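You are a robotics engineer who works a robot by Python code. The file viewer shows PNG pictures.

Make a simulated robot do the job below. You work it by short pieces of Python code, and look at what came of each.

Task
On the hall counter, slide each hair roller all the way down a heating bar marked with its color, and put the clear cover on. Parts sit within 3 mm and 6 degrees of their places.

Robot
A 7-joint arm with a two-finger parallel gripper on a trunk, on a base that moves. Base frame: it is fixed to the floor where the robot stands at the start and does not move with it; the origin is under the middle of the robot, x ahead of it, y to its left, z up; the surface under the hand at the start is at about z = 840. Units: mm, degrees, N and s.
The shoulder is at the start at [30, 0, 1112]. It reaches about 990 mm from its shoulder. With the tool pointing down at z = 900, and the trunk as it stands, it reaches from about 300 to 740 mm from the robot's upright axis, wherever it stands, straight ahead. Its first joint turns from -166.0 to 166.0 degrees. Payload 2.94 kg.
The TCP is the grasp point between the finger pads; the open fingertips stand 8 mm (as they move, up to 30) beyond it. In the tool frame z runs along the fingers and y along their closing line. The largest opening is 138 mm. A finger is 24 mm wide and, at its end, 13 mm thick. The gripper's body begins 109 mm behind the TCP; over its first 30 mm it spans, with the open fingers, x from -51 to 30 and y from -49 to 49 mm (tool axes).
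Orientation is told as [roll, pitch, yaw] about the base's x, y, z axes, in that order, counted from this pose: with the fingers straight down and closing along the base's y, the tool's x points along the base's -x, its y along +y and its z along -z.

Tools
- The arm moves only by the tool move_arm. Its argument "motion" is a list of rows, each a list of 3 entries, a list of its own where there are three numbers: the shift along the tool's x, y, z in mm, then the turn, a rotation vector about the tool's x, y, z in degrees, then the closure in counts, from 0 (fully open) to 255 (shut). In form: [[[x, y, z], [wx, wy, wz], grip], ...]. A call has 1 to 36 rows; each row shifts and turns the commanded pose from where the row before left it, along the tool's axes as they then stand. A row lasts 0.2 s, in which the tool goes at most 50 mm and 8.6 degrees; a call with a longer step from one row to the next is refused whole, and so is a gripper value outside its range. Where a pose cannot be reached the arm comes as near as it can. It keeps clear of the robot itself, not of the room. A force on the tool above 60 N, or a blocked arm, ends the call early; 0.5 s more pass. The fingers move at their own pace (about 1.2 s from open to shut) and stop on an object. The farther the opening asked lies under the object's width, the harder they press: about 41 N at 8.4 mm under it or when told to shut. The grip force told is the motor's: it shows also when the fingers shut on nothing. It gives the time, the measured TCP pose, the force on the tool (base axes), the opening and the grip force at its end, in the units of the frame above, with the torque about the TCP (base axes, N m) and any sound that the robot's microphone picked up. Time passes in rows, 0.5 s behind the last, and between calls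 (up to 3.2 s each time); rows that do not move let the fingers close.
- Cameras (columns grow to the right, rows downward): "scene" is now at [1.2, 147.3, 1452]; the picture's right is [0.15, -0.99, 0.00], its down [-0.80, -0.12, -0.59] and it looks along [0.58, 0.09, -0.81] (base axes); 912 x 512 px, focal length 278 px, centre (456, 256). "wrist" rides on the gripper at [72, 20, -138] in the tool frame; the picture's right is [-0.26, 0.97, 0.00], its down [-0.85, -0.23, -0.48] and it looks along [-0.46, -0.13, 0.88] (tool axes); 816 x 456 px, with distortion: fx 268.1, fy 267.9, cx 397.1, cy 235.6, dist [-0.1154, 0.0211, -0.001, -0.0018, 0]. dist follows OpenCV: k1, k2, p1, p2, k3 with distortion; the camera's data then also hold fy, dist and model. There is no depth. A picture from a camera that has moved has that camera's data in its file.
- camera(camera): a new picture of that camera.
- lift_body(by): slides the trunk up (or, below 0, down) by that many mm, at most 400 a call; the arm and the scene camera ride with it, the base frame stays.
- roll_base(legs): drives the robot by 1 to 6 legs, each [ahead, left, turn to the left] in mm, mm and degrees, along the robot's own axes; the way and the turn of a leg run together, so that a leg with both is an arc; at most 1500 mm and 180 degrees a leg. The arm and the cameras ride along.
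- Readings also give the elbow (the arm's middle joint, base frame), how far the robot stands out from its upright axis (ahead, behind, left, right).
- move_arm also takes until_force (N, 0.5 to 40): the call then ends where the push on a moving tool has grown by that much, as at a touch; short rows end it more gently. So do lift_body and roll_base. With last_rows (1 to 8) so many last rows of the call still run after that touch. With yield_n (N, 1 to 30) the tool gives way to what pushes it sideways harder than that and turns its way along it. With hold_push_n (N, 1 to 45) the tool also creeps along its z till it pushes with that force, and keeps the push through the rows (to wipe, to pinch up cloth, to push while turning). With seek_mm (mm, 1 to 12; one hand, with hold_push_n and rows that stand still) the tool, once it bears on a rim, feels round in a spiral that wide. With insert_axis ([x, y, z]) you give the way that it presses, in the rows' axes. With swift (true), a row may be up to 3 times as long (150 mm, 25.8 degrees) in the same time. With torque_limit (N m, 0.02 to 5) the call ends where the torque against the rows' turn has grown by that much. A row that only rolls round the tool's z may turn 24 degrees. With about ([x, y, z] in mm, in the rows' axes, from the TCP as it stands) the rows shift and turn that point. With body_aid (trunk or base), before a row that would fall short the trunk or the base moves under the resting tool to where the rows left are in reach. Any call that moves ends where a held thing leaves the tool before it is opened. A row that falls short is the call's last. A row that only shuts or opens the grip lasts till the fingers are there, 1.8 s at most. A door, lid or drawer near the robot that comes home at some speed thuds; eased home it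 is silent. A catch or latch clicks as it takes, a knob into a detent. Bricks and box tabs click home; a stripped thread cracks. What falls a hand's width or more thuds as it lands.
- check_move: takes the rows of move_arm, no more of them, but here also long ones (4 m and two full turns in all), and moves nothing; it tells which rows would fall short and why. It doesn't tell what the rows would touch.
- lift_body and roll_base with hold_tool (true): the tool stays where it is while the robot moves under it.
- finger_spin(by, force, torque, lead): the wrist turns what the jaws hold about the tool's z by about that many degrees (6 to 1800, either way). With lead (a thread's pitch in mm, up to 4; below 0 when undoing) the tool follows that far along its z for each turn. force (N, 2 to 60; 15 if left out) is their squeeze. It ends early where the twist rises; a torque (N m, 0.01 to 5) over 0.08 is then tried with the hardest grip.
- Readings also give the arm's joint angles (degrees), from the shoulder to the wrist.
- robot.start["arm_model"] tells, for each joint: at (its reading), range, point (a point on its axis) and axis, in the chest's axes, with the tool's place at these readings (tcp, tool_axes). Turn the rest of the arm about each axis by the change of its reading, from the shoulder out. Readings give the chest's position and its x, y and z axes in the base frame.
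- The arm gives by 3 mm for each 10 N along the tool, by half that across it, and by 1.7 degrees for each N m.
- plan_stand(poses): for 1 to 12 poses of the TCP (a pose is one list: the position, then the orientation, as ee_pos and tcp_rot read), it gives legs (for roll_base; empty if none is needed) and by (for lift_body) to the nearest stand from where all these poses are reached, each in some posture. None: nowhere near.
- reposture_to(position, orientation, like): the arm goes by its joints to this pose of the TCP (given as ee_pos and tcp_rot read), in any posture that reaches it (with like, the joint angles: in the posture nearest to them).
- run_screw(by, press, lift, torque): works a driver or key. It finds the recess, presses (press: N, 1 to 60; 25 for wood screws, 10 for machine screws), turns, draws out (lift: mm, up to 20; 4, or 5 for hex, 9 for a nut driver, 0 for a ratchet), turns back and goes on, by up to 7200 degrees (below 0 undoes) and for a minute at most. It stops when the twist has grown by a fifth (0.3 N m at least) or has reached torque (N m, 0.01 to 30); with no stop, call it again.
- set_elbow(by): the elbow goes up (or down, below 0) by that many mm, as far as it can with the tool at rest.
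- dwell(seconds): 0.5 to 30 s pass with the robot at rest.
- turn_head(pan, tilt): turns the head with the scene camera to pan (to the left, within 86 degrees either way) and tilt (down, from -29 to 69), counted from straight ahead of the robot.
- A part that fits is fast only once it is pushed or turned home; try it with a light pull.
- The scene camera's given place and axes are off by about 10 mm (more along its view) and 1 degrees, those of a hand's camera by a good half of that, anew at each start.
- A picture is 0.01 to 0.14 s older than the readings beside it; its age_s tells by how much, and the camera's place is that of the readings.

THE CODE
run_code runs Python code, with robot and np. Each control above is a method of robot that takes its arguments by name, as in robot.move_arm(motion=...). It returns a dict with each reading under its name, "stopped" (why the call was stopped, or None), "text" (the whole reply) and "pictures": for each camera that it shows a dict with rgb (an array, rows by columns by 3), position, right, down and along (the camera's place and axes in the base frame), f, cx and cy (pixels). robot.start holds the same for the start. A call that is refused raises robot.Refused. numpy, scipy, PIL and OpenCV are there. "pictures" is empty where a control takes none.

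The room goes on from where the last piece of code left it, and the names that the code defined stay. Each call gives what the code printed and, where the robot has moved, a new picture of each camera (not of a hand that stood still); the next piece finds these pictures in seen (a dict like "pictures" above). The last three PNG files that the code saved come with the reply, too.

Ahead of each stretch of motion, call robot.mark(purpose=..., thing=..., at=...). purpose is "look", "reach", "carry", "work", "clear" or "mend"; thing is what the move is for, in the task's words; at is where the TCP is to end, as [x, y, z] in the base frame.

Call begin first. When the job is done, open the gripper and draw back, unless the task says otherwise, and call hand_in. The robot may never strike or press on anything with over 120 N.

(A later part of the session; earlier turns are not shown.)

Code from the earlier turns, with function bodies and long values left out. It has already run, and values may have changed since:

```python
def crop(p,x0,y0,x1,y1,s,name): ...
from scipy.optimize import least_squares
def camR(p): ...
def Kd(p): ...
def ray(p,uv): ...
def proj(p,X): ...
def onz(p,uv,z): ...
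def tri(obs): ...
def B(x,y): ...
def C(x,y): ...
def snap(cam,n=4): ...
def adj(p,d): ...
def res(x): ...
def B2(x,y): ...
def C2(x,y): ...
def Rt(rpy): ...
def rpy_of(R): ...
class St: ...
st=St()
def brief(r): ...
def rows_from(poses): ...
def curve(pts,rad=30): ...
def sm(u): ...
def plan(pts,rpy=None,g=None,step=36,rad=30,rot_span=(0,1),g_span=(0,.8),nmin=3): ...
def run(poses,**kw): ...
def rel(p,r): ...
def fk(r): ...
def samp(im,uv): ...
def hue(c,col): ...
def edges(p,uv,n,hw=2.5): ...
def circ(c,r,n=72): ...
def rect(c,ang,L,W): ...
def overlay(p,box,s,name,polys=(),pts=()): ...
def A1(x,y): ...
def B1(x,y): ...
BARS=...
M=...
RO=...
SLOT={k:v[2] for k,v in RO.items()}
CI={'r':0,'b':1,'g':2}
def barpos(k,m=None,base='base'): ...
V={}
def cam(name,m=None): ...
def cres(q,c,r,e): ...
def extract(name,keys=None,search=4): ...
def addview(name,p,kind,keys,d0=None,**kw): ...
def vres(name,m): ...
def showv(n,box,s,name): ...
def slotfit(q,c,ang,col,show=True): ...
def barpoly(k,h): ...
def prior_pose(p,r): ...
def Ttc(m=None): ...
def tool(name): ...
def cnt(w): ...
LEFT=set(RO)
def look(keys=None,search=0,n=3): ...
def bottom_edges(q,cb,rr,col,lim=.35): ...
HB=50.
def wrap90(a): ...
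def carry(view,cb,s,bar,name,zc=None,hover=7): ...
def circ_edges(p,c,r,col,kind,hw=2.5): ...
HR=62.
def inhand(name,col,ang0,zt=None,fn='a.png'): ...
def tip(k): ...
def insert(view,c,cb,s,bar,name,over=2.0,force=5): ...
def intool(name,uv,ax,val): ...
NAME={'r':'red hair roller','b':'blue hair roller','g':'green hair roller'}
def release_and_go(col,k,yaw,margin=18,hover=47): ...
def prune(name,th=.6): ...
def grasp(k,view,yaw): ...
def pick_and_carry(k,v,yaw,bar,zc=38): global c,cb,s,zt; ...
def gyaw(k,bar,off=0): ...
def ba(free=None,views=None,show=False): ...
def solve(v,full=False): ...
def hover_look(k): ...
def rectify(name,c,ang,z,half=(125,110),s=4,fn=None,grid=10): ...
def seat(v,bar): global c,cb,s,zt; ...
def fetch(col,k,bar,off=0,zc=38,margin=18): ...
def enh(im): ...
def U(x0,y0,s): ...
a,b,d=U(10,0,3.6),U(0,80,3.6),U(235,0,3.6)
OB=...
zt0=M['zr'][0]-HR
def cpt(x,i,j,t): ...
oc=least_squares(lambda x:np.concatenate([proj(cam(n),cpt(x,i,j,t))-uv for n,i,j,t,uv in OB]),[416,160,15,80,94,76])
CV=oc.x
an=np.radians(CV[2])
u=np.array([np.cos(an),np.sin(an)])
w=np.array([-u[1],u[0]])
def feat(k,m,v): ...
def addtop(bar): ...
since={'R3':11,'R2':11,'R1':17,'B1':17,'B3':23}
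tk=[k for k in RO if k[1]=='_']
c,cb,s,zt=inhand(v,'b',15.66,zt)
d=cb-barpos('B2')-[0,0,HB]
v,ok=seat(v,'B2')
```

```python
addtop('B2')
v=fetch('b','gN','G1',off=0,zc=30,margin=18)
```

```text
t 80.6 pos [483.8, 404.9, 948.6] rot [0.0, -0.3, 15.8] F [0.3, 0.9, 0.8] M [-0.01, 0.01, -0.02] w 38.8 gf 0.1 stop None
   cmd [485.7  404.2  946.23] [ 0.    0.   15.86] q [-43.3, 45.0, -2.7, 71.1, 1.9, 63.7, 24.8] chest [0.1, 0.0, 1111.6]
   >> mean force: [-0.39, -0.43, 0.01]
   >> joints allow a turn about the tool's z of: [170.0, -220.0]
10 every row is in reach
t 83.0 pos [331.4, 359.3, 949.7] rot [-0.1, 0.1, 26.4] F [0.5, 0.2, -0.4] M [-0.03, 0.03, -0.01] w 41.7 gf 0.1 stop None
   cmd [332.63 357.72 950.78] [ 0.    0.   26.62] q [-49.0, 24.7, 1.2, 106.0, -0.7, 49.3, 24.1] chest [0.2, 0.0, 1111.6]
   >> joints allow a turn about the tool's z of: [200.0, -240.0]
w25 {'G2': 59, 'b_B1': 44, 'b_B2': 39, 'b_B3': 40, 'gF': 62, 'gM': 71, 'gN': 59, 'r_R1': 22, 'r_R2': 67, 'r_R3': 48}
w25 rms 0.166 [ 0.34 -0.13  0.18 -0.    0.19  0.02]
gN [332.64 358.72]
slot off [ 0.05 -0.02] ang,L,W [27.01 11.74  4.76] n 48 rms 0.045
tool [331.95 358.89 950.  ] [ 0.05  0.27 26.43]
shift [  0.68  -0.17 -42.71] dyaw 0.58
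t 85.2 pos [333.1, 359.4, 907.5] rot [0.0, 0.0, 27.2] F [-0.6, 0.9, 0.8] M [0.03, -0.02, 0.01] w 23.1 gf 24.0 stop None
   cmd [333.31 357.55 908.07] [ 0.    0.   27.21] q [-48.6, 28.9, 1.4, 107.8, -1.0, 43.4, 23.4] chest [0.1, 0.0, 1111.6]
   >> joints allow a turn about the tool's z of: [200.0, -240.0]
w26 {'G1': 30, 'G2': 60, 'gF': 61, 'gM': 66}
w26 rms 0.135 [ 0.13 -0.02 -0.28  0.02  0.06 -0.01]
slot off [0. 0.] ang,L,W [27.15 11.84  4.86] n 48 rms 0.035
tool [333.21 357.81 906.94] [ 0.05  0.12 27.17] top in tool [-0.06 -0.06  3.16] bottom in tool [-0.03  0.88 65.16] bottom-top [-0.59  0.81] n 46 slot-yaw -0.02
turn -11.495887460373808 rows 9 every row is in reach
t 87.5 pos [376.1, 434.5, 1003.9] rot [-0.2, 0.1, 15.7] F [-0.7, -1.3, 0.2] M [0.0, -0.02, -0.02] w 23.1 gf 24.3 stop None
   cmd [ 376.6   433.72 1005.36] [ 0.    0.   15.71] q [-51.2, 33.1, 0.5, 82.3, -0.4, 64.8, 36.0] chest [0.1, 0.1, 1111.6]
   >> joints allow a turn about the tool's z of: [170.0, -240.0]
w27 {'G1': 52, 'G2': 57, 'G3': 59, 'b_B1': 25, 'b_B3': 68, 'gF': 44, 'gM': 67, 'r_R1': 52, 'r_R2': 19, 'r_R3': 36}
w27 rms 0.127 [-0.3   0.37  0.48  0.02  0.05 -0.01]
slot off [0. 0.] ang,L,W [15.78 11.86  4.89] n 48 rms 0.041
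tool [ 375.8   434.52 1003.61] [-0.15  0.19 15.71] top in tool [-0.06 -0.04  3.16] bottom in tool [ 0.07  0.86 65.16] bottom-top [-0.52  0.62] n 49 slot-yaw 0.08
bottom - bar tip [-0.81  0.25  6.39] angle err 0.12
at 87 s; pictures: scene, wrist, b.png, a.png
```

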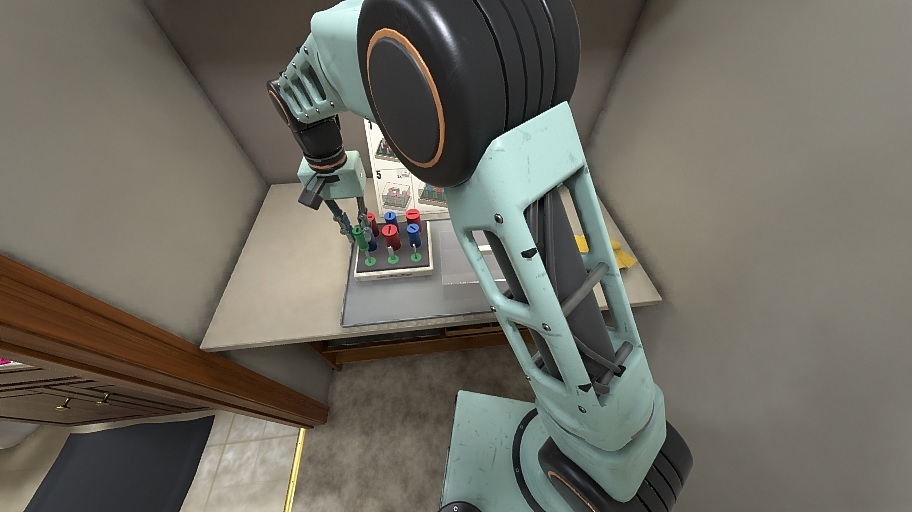

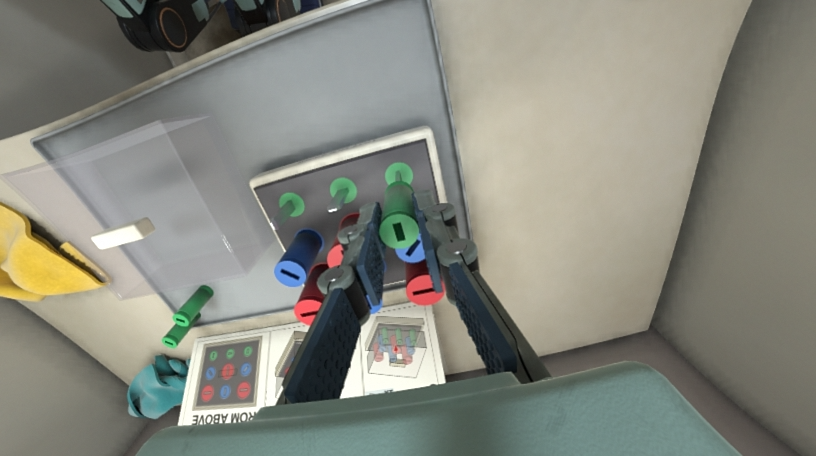

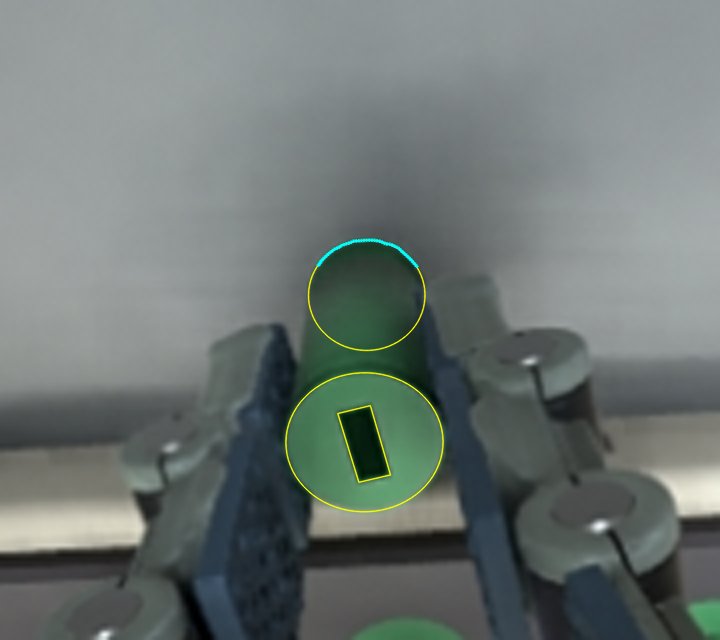

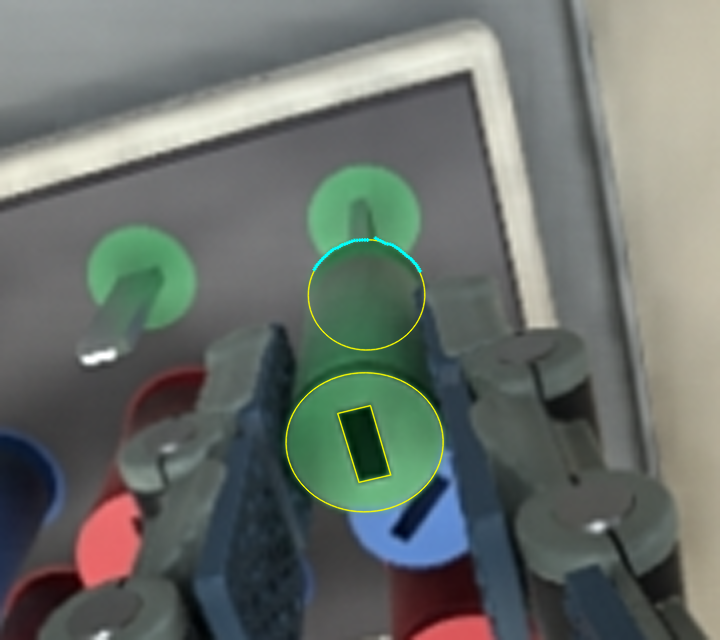

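```python
v,ok=seat(v,'G1'); print(ok)
if ok:
    addtop('G1'); v=fetch('g','gM','G2',off=0,zc=38,margin=18)
```

```text
lateral [ 0.68 -0.09] dyaw -0.12 seat tcp z 947.2
t 91.3 pos [376.5, 435.5, 947.7] rot [-0.2, 0.1, 15.7] F [-1.1, 0.0, 4.0] M [-0.09, -0.03, 0.02] w 23.1 gf 23.9 stop None
   cmd [377.29 433.62 946.47] [ 0.    0.   15.59] q [-51.1, 37.0, 0.6, 85.6, -0.5, 57.6, 36.1] chest [-0.1, -0.2, 1111.7]
   >> joints allow a turn about the tool's z of: [170.0, -240.0]
fk (array([376.38, 434.93, 946.82]), array([-0.17,  0.13, 15.74]))
w28 {'G2': 58, 'G3': 60, 'b_B1': 57, 'b_B2': 38, 'b_B3': 62, 'gF': 63, 'gM': 63, 'r_R1': 67, 'r_R2': 17, 'r_R3': 30}
w28 rms 0.154 [ 0.76 -0.29 -0.16 -0.07  0.1  -0.01]
slot off [ 0.01 -0.01] ang,L,W [16.55 11.9   4.85] n 47 rms 0.279
tool [377.02 434.51 946.9 ] [-0.18  0.28 15.7 ] top in tool [-0.05 -0.07  3.16] bottom in tool [ 0.09  0.83 65.16] bottom-top [-0.62  0.55] n 56 slot-yaw 0.85
bottom - seat [ 0.3   0.14 -0.33] angle err 0.89
True
t 92.3 pos [376.5, 435.4, 947.6] rot [-0.2, 0.1, 15.7] F [0.8, 0.2, 0.0] M [0.0, 0.01, 0.03] w 31.6 gf 0.1 stop None
   cmd [377.29 433.62 946.47] [ 0.    0.   15.59] q [-51.0, 36.9, 0.6, 85.7, -0.5, 57.6, 36.1] chest [0.1, 0.0, 1111.6]
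   >> mean force: [0.09, 0.23, 0.23]
   >> joints allow a turn about the tool's z of: [170.0, -240.0]
18 every row is in reach
t 96.2 pos [564.6, 145.1, 950.5] rot [0.1, 0.0, -20.8] F [0.4, -0.2, -0.1] M [0.0, 0.02, -0.03] w 42.0 gf 0.0 stop None
   cmd [564.99 143.18 950.78] [  0.    0.  -20.9] q [-22.4, 36.6, -10.5, 86.4, 7.4, 57.6, 30.8] chest [0.1, 0.0, 1111.6]
   >> joints allow a turn about the tool's z of: [170.0, -240.0]
w29 {'gF': 66, 'gM': 50}
w29 rms 0.118 [-0.53  0.01  0.46 -0.02  0.02 -0.  ]
gM [564.99 144.18]
slot off [0.01 0.03] ang,L,W [69.3  11.85  4.84] n 48 rms 0.031
tool [563.98 144.99 950.55] [  0.05   0.02 -20.86]
shift [  1.01  -0.81 -43.27] dyaw 0.16
t 98.5 pos [565.7, 144.1, 907.2] rot [0.1, 0.0, -20.8] F [-0.3, 0.6, 0.5] M [0.01, -0.04, -0.02] w 23.3 gf 24.5 stop None
   cmd [566.   142.36 907.52] [  0.     0.   -20.74] q [-21.8, 40.1, -9.9, 88.1, 8.1, 52.4, 30.2] chest [0.1, 0.0, 1111.6]
   >> joints allow a turn about the tool's z of: [170.0, -240.0]
w30 {'gF': 68}
w30 rms 0.136 [-0.48  0.27 -0.06  0.01  0.04 -0.01]
slot off [-0.  0.] ang,L,W [69.33 12.05  4.97] n 50 rms 0.027
tool [564.97 143.93 907.12] [  0.13   0.02 -20.91] top in tool [-0.08  0.59  3.34] bottom in tool [ 0.01  0.03 65.34] bottom-top [-0.25 -0.35] n 46 slot-yaw 90.25
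turn 36.326050744533035 rows 20 every row is in reach
t 102.9 pos [392.0, 378.3, 1004.1] rot [0.4, 0.1, 15.4] F [0.3, -1.2, 0.3] M [0.0, -0.01, -0.01] w 23.3 gf 24.1 stop None
   cmd [ 392.9  377.3 1004.8] [ 0.    0.   15.58] q [-45.9, 28.1, 0.3, 90.4, 0.2, 61.4, 30.7] chest [0.2, 0.1, 1111.5]
   >> joints allow a turn about the tool's z of: [180.0, -240.0]
w31 {'G2': 54, 'G3': 60, 'b_B1': 54, 'b_B2': 51, 'gF': 53, 'g_G1': 72, 'r_R1': 38, 'r_R2': 23, 'r_R3': 21}
w31 rms 0.142 [ 0.05  0.05 -0.07 -0.11  0.02 -0.04]
slot off [ 0. -0.] ang,L,W [105.44  12.     4.9 ] n 50 rms 0.027
tool [ 393.01  378.12 1003.73] [ 0.25  0.18 15.32] top in tool [-0.07  0.57  3.34] bottom in tool [ 0.11  0.02 65.34] bottom-top [-0.29 -0.37] n 51 slot-yaw 90.12
bottom - bar tip [ 0.83 -0.69  6.32] angle err -0.22
at 103 s; pictures: scene, wrist, b.png, a.png
```

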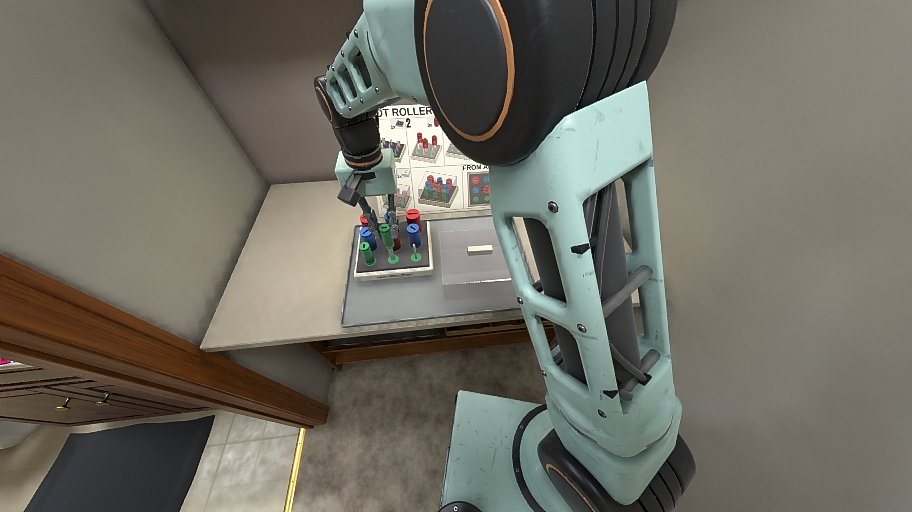

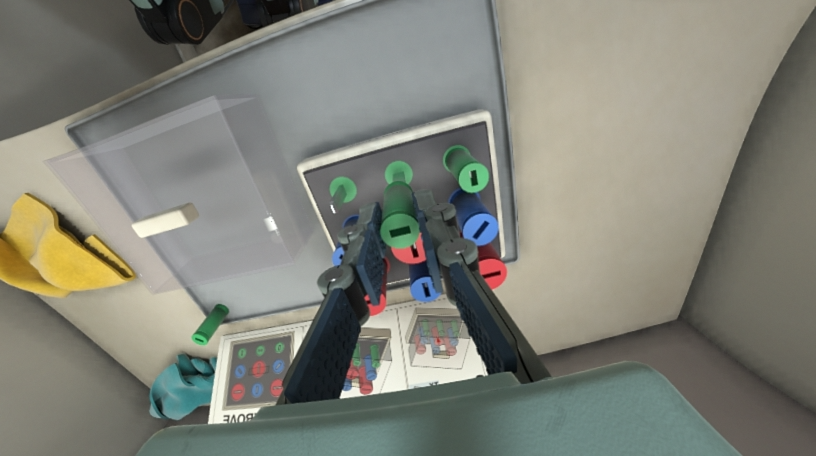

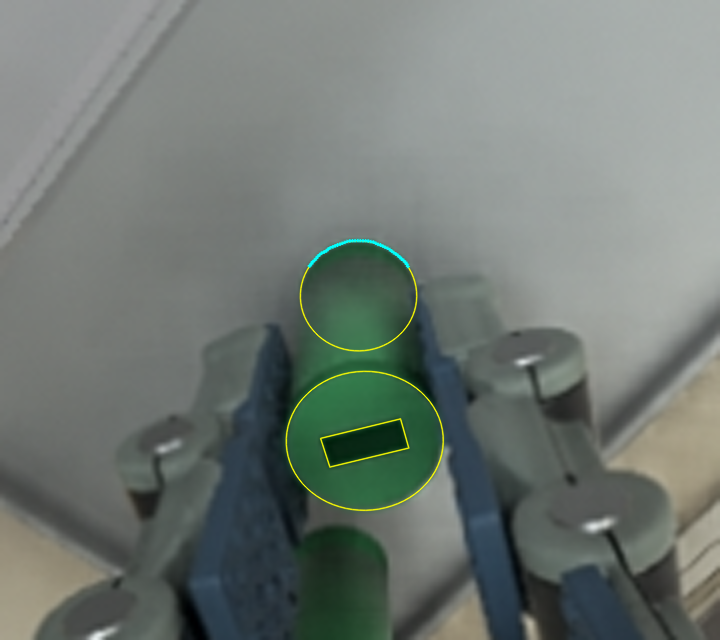

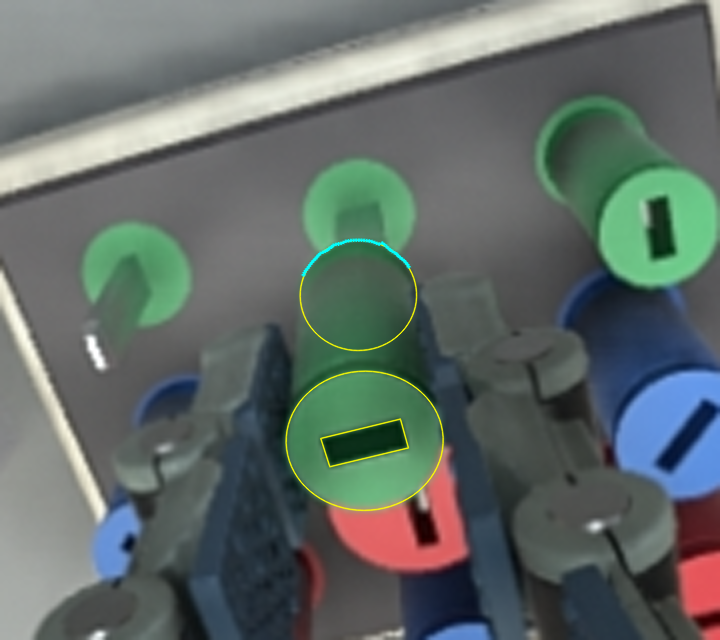

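```python
q=cam('s0'); BL=onz(q,B(303,135),840); BR=onz(q,C2(885,172),840); e=(BL-BR)/np.linalg.norm(BL-BR); nn=np.array([e[1],-e[0],0])
d=ray(q,(362,107)); TL=q['position']+d*((BL-q['position'])@e)/(d@e); lean=((TL-BL)@nn)/(TL[2]-840)
gap=lambda z:(BR-np.r_[M['gF'],840])@nn+lean*(z-840)
print(BL,BR,TL,'gap at tips/body',gap(877),gap(1016))
v,ok=seat(v,'G2'); print(ok)
if ok and gap(877)>55 and gap(1016)>110:
    addtop('G2'); v=fetch('g','gF','G3',off=-4,zc=34,margin=18)
```

```text
[567.99 480.9  840.  ] [681.54  76.43 840.  ] [ 716.09  522.48 1099.67] gap at tips/body 79.11169389729568 161.4586133063832
lateral [-0.9  0.6] dyaw 0.22 seat tcp z 947.4
t 106.6 pos [391.9, 380.3, 947.4] rot [-0.1, 0.0, 15.8] F [-0.4, 0.6, 4.9] M [0.03, 0.04, -0.01] w 23.3 gf 24.7 stop None
   cmd [392.   377.9  945.98] [ 0.   0.  15.8] q [-46.1, 32.4, 0.4, 93.6, -0.4, 54.1, 30.8] chest [-0.2, -0.3, 1111.6]
   >> joints allow a turn about the tool's z of: [180.0, -240.0]
fk (array([391.97, 379.06, 947.12]), array([-0.15,  0.04, 15.87]))
w32 {'G3': 60, 'b_B1': 55, 'b_B2': 65, 'gF': 43, 'g_G1': 70, 'r_R1': 25, 'r_R2': 56, 'r_R3': 36}
w32 rms 0.171 [ 0.38 -0.17  0.23 -0.05  0.23 -0.01]
slot off [0. 0.] ang,L,W [106.19  12.05   4.91] n 50 rms 0.024
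tool [392.01 378.73 947.2 ] [-0.11  0.3  15.81] top in tool [-0.07  0.56  3.34] bottom in tool [-0.04  0.1  65.34] bottom-top [-0.18 -0.65] n 55 slot-yaw 90.38
bottom - seat [-0.06 -0.4  -0.21] angle err 0.53
True
t 107.6 pos [391.9, 380.2, 947.4] rot [-0.2, 0.0, 15.8] F [-0.9, -0.4, -0.4] M [0.03, -0.02, 0.0] w 32.1 gf 0.1 stop None
   cmd [392.   377.9  945.98] [ 0.   0.  15.8] q [-46.1, 32.4, 0.4, 93.7, -0.4, 54.2, 30.8] chest [0.1, 0.0, 1111.5]
   >> mean force: [0.04, 0.06, 0.02]
   >> joints allow a turn about the tool's z of: [180.0, -240.0]
18 every row is in reach
t 111.6 pos [614.8, 102.4, 950.9] rot [-0.1, 0.1, 59.6] F [0.3, -0.3, 0.9] M [-0.03, 0.01, -0.03] w 40.1 gf 0.1 stop None
   cmd [614.79 101.6  950.78] [ 0.    0.   59.63] q [-7.0, 42.4, 4.8, 75.4, -3.8, 62.2, -47.3] chest [0.0, 0.0, 1111.5]
   >> joints allow a turn about the tool's z of: [250.0, -150.0]
w33 {'G3': 48, 'b_B1': 36, 'b_B2': 71, 'b_B3': 68, 'gF': 51, 'r_R1': 64, 'r_R2': 65, 'r_R3': 70}
w33 rms 0.195 [-0.09 -0.12  0.27 -0.03  0.04 -0.06]
gF [614.79 102.6 ]
slot off [ 0.02 -0.07] ang,L,W [63.88 11.79  4.77] n 48 rms 0.051
tool [614.92 102.04 950.38] [-0.12  0.15 59.57]
shift [ -0.12   0.56 -43.09] dyaw 0.3
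t 113.6 pos [614.0, 103.0, 906.9] rot [-0.2, 0.0, 60.1] F [1.1, -1.2, -1.0] M [-0.01, 0.01, 0.0] w 22.7 gf 24.4 stop None
   cmd [614.67 102.16 907.69] [ 0.    0.   59.94] q [-7.1, 45.5, 4.9, 77.4, -4.2, 57.2, -47.4] chest [0.1, 0.0, 1111.5]
   >> joints allow a turn about the tool's z of: [250.0, -150.0]
w34 {'b_B2': 72, 'b_B3': 17, 'r_R1': 28, 'r_R3': 65}
w34 rms 0.149 [ 0.33 -0.04  0.51 -0.17  0.03 -0.05]
slot off [0. 0.] ang,L,W [64.16 11.88  4.92] n 48 rms 0.051
tool [614.64 103.37 907.31] [-0.15  0.18 60.1 ] top in tool [-0.18  0.74  3.52] bottom in tool [ 0.08 -0.21 65.53] bottom-top [ 0.74 -0.94] n 45 slot-yaw 4.05
turn -48.497957965112604 rows 21 every row is in reach
t 118.3 pos [407.7, 324.4, 1003.9] rot [0.2, 0.0, 11.6] F [-0.3, -0.6, -0.5] M [-0.01, 0.01, -0.02] w 22.7 gf 24.2 stop None
   cmd [ 407.67  322.42 1004.97] [ 0.    0.   11.44] q [-38.6, 24.3, 2.6, 96.6, -1.2, 59.0, 30.1] chest [0.2, 0.1, 1111.5]
   >> joints allow a turn about the tool's z of: [190.0, -250.0]
w35 {'G3': 53, 'b_B1': 69, 'b_B2': 46, 'b_B3': 21, 'g_G1': 66, 'g_G2': 72, 'r_R1': 69, 'r_R2': 63, 'r_R3': 45}
w35 rms 0.144 [-0.48  0.49 -0.21 -0.08  0.05 -0.09]
slot off [-0.  0.] ang,L,W [14.95 11.93  4.94] n 48 rms 0.03
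tool [ 407.57  324.31 1003.33] [ 0.08  0.06 11.46] top in tool [-0.17  0.7   3.53] bottom in tool [ 0.18 -0.28 65.53] bottom-top [-0.23 -0.97] n 49 slot-yaw 3.48
bottom - bar tip [-0.08  0.87  5.74] angle err -0.71
at 118 s; pictures: scene, wrist, b.png, a.png
```

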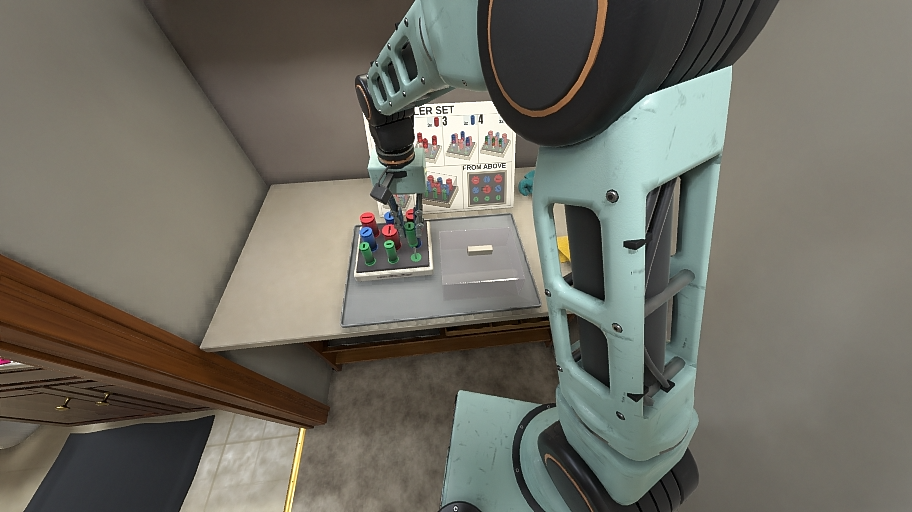

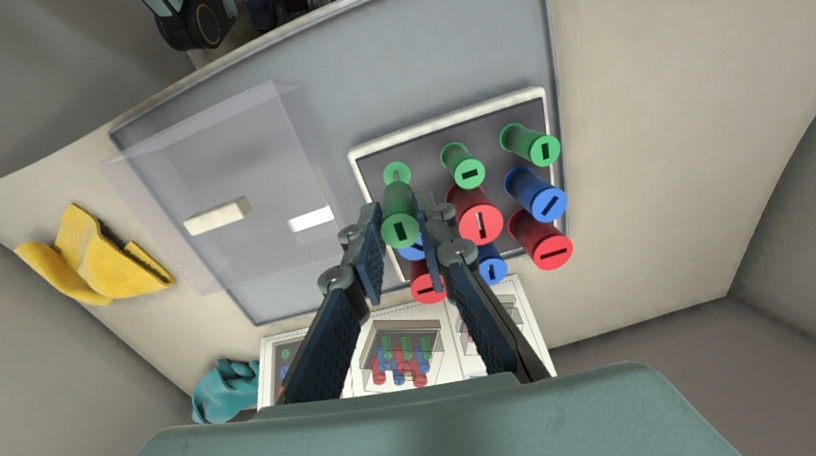

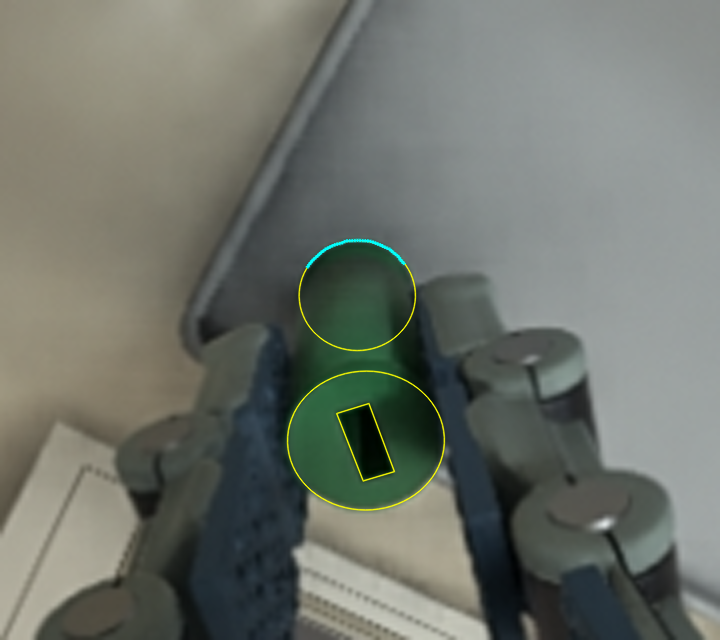

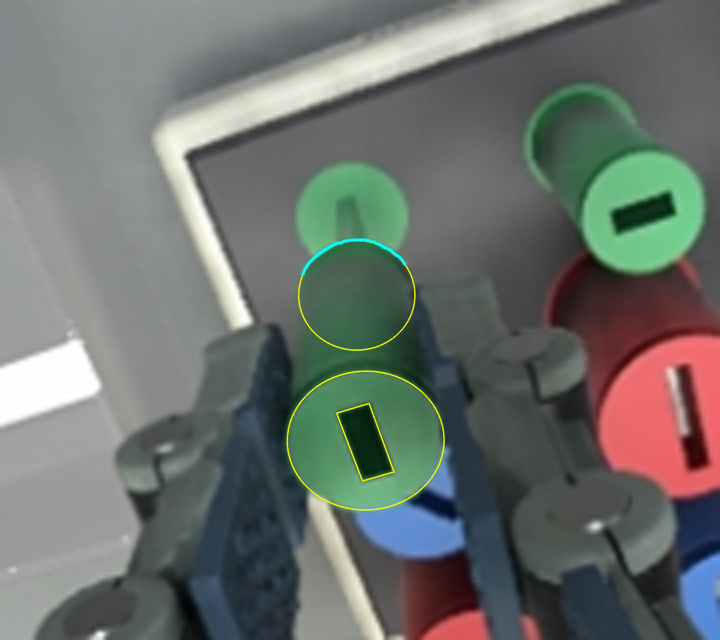

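```python
v,ok=seat(v,'G3'); print(ok)
hp=[('w19',a(604,466)),('w9',b(578,665)),('w0',C(335,492))]
X,e_=tri([(cam(n),uv) for n,uv in hp]); print('handle top',X,e_)
def box(c,ang,hl,hw,z0,z1):
    A=rect([c[0],c[1],z0],ang,2*hl,2*hw); Bx=rect([c[0],c[1],z1],ang,2*hl,2*hw); seg=lambda p,q:np.r_[np.linspace(p,q,15),np.linspace(q,p,15)]
    return [seg(A[i],A[(i+1)%4]) for i in range(4)]+[seg(Bx[i],Bx[(i+1)%4]) for i in range(4)]+[seg(A[i],Bx[i]) for i in range(4)]
pl=box(CV,CV[2],CV[3],CV[4],zt0,zt0+CV[5])+box(CV,CV[2],8,28,zt0+CV[5],X[2])
overlay(cam('w19'),(10,0,380,300),3.6,'b.png',pl); overlay(cam('w9'),(0,80,370,360),3.6,'c.png',pl)
```

```text
lateral [ 0.03 -1.11] dyaw 0.71 seat tcp z 947.6
t 122.2 pos [407.2, 323.6, 947.3] rot [-0.1, 0.0, 12.1] F [0.5, 0.9, 2.2] M [0.06, 0.02, -0.03] w 22.7 gf 23.8 stop None
   cmd [407.7  321.31 946.74] [ 0.    0.   12.15] q [-40.1, 28.6, 0.6, 100.2, -0.4, 51.2, 28.8] chest [0.1, -0.5, 1111.3]
   >> joints allow a turn about the tool's z of: [190.0, -250.0]
fk (array([407.39, 322.22, 946.3 ]), array([-0.03, -0.  , 12.07]))
w36 {'b_B1': 69, 'b_B2': 35, 'b_B3': 46, 'g_G1': 68, 'g_G2': 72, 'r_R1': 66, 'r_R2': 61, 'r_R3': 70}
w36 rms 0.154 [ 0.22  0.27  0.4   0.01  0.09 -0.08]
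slot off [ 0. -0.] ang,L,W [15.14 11.88  5.  ] n 41 rms 0.043
tool [407.41 322.89 946.78] [-0.02  0.12 11.99] top in tool [-0.21  0.71  3.52] bottom in tool [ 0.06 -0.17 65.53] bottom-top [-0.2  -0.96] n 54 slot-yaw 3.15
bottom - seat [-0.18 -0.54 -0.81] angle err -0.52
False
handle top [417.71 163.09 938.49] [array([0.1, 0.4]), array([-0.4, -0.5]), array([ 0.3, -0.1])]
at 122 s; pictures: scene, wrist, a.png, b.png, c.png
```

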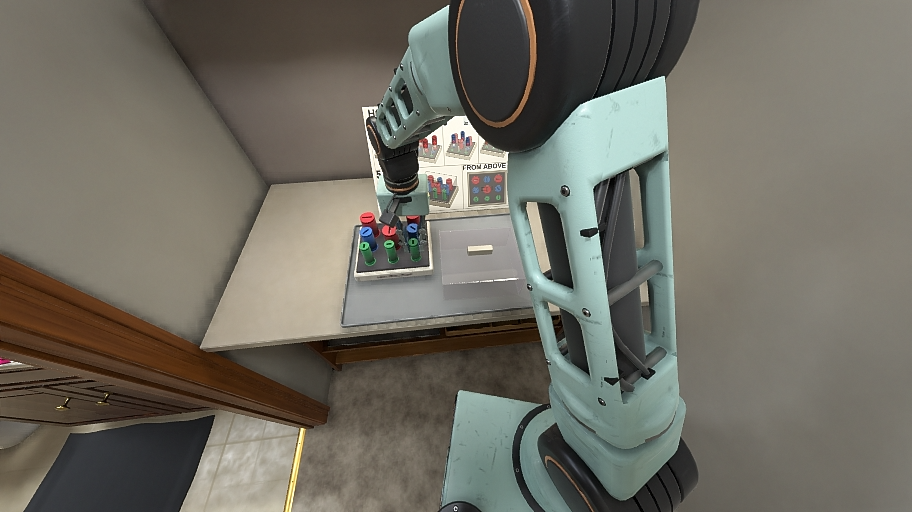

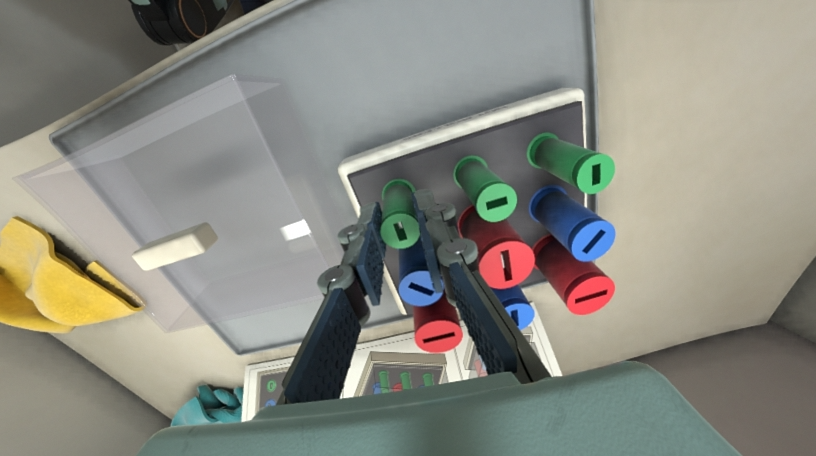

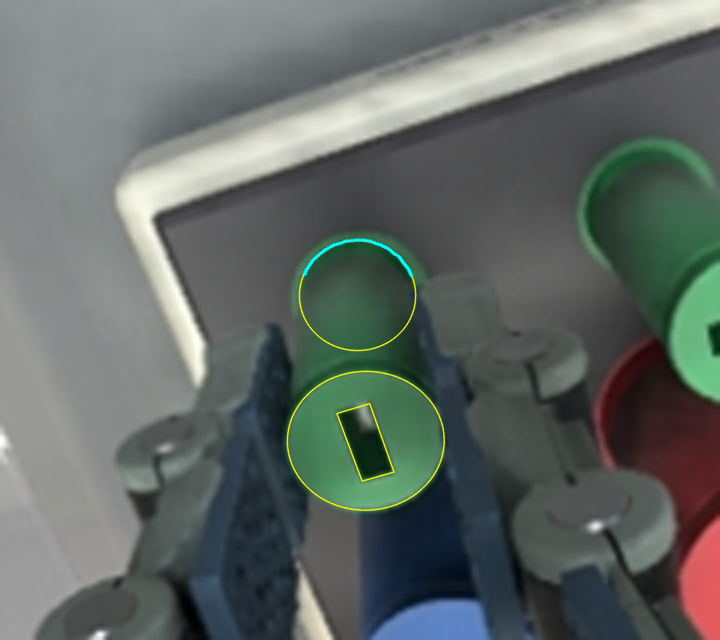

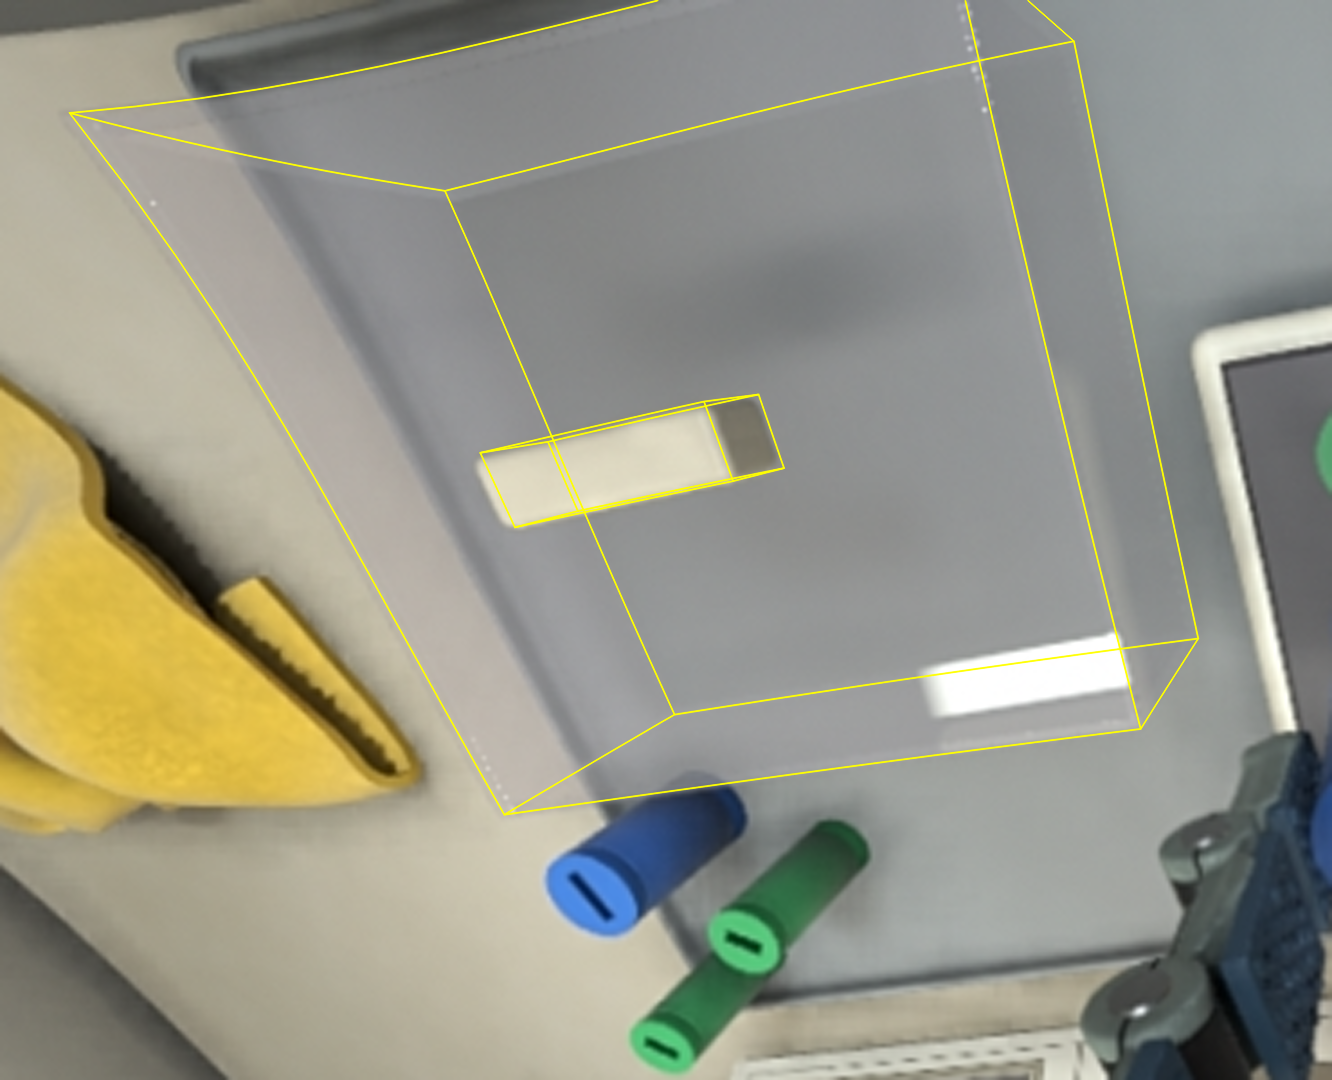

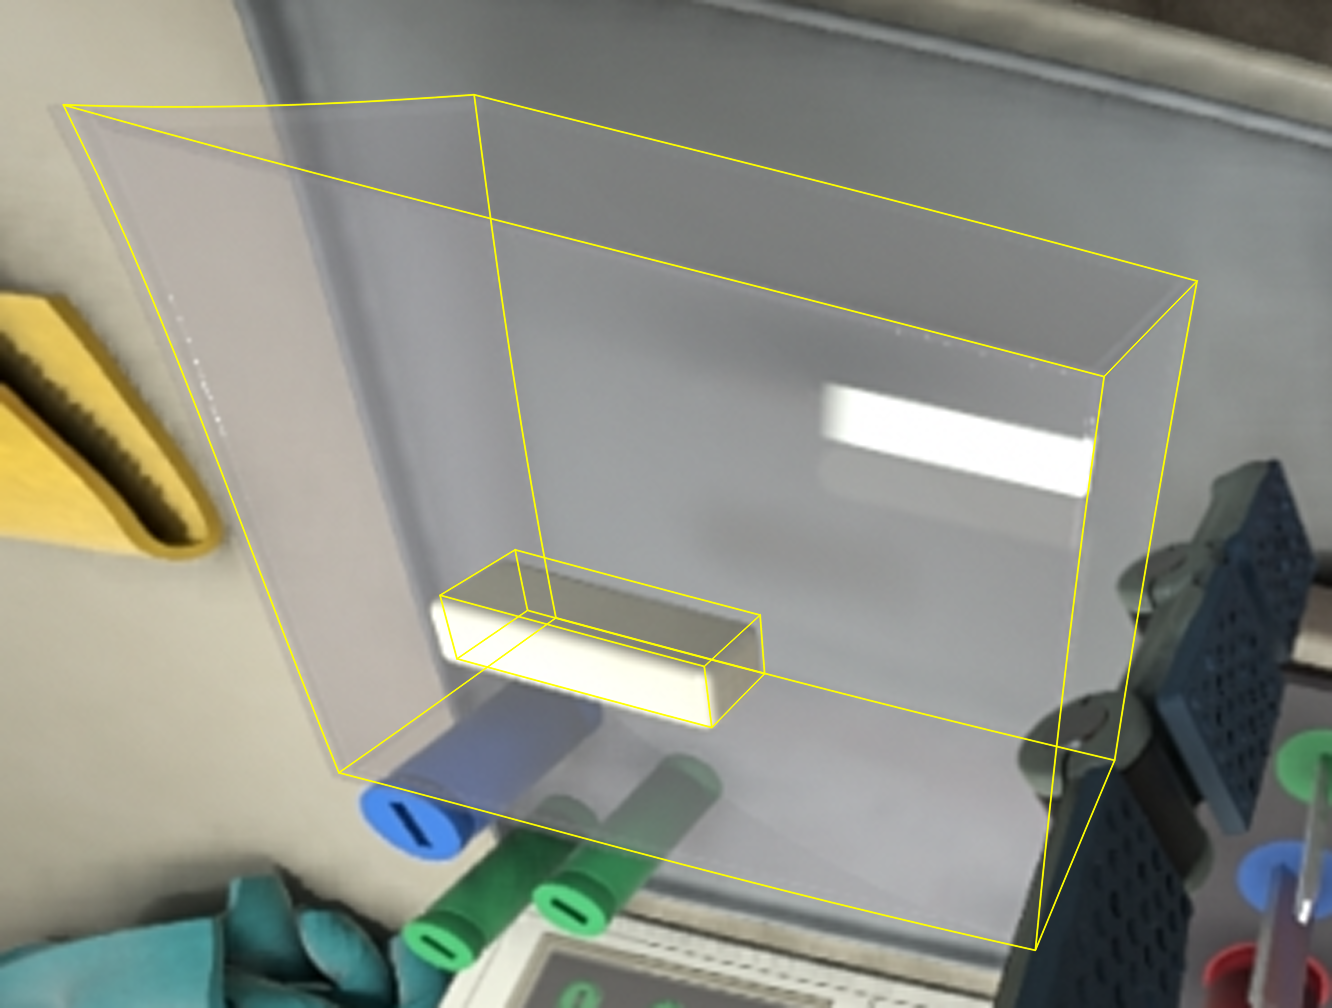

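```python
addtop('G3')
robot.mark(purpose='clear',thing=NAME['g'],at=[round(float(x),1) for x in st.p])
run([(st.p.copy(),st.R.copy(),cnt(32))])
cc=np.array([417.7,162.2,990.]); zc=st.p[2]+60
P=plan([np.r_[st.p[:2],zc],np.r_[cc[:2],zc],cc],[0,0,103.9],cnt(40),step=38,rad=[(26,45),(40,15)],rot_span=(.14,1.0),g_span=(.25,.8))
print(len(P),robot.check_move(motion=rows_from(P))['text'])
robot.mark(purpose='reach',thing='clear cover',at=[417.7,163.1,954]); r=run(P)
v=look(search=0); solve(v); print(tool(v)[0],rpy_of(tool(v)[1]))
crop(enh(V[v]['p']['rgb']),150,0,650,400,2.6,'a.png')
```

```text
t 122.8 pos [407.1, 322.5, 946.5] rot [-0.2, 0.0, 12.0] F [0.3, -0.4, 0.3] M [0.0, 0.02, 0.01] w 31.7 gf 0.1 stop None
   cmd [407.7  321.31 946.74] [ 0.    0.   12.15] q [-40.2, 28.6, 0.6, 100.2, -0.5, 51.2, 28.9] chest [0.1, -0.5, 1111.3]
   >> mean force: [0.17, 0.22, 0.86]
   >> joints allow a turn about the tool's z of: [190.0, -250.0]
32 every row is in reach
t 129.4 pos [417.5, 162.6, 989.8] rot [-0.2, 0.0, 103.6] F [0.7, -0.4, -0.8] M [-0.02, 0.01, -0.02] w 40.9 gf 0.0 stop None
   cmd [417.7 162.2 990. ] [  0.    0.  103.9] q [-12.0, 14.7, 12.5, 113.9, -4.1, 51.6, -77.0] chest [0.2, -0.5, 1111.3]
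   >> joints allow a turn about the tool's z of: [310.0, -100.0]
w37 {'b_B2': 53, 'b_B3': 72, 'g_G2': 62, 'g_G3': 71, 'r_R2': 57, 'r_R3': 18}
w37 rms 0.179 [ 0.25  1.21 -0.34  0.08  0.14 -0.1 ]
[416.85 164.04 989.04] [ -0.05  -0.03 103.53]
at 129 s; pictures: scene, wrist, a.png
```

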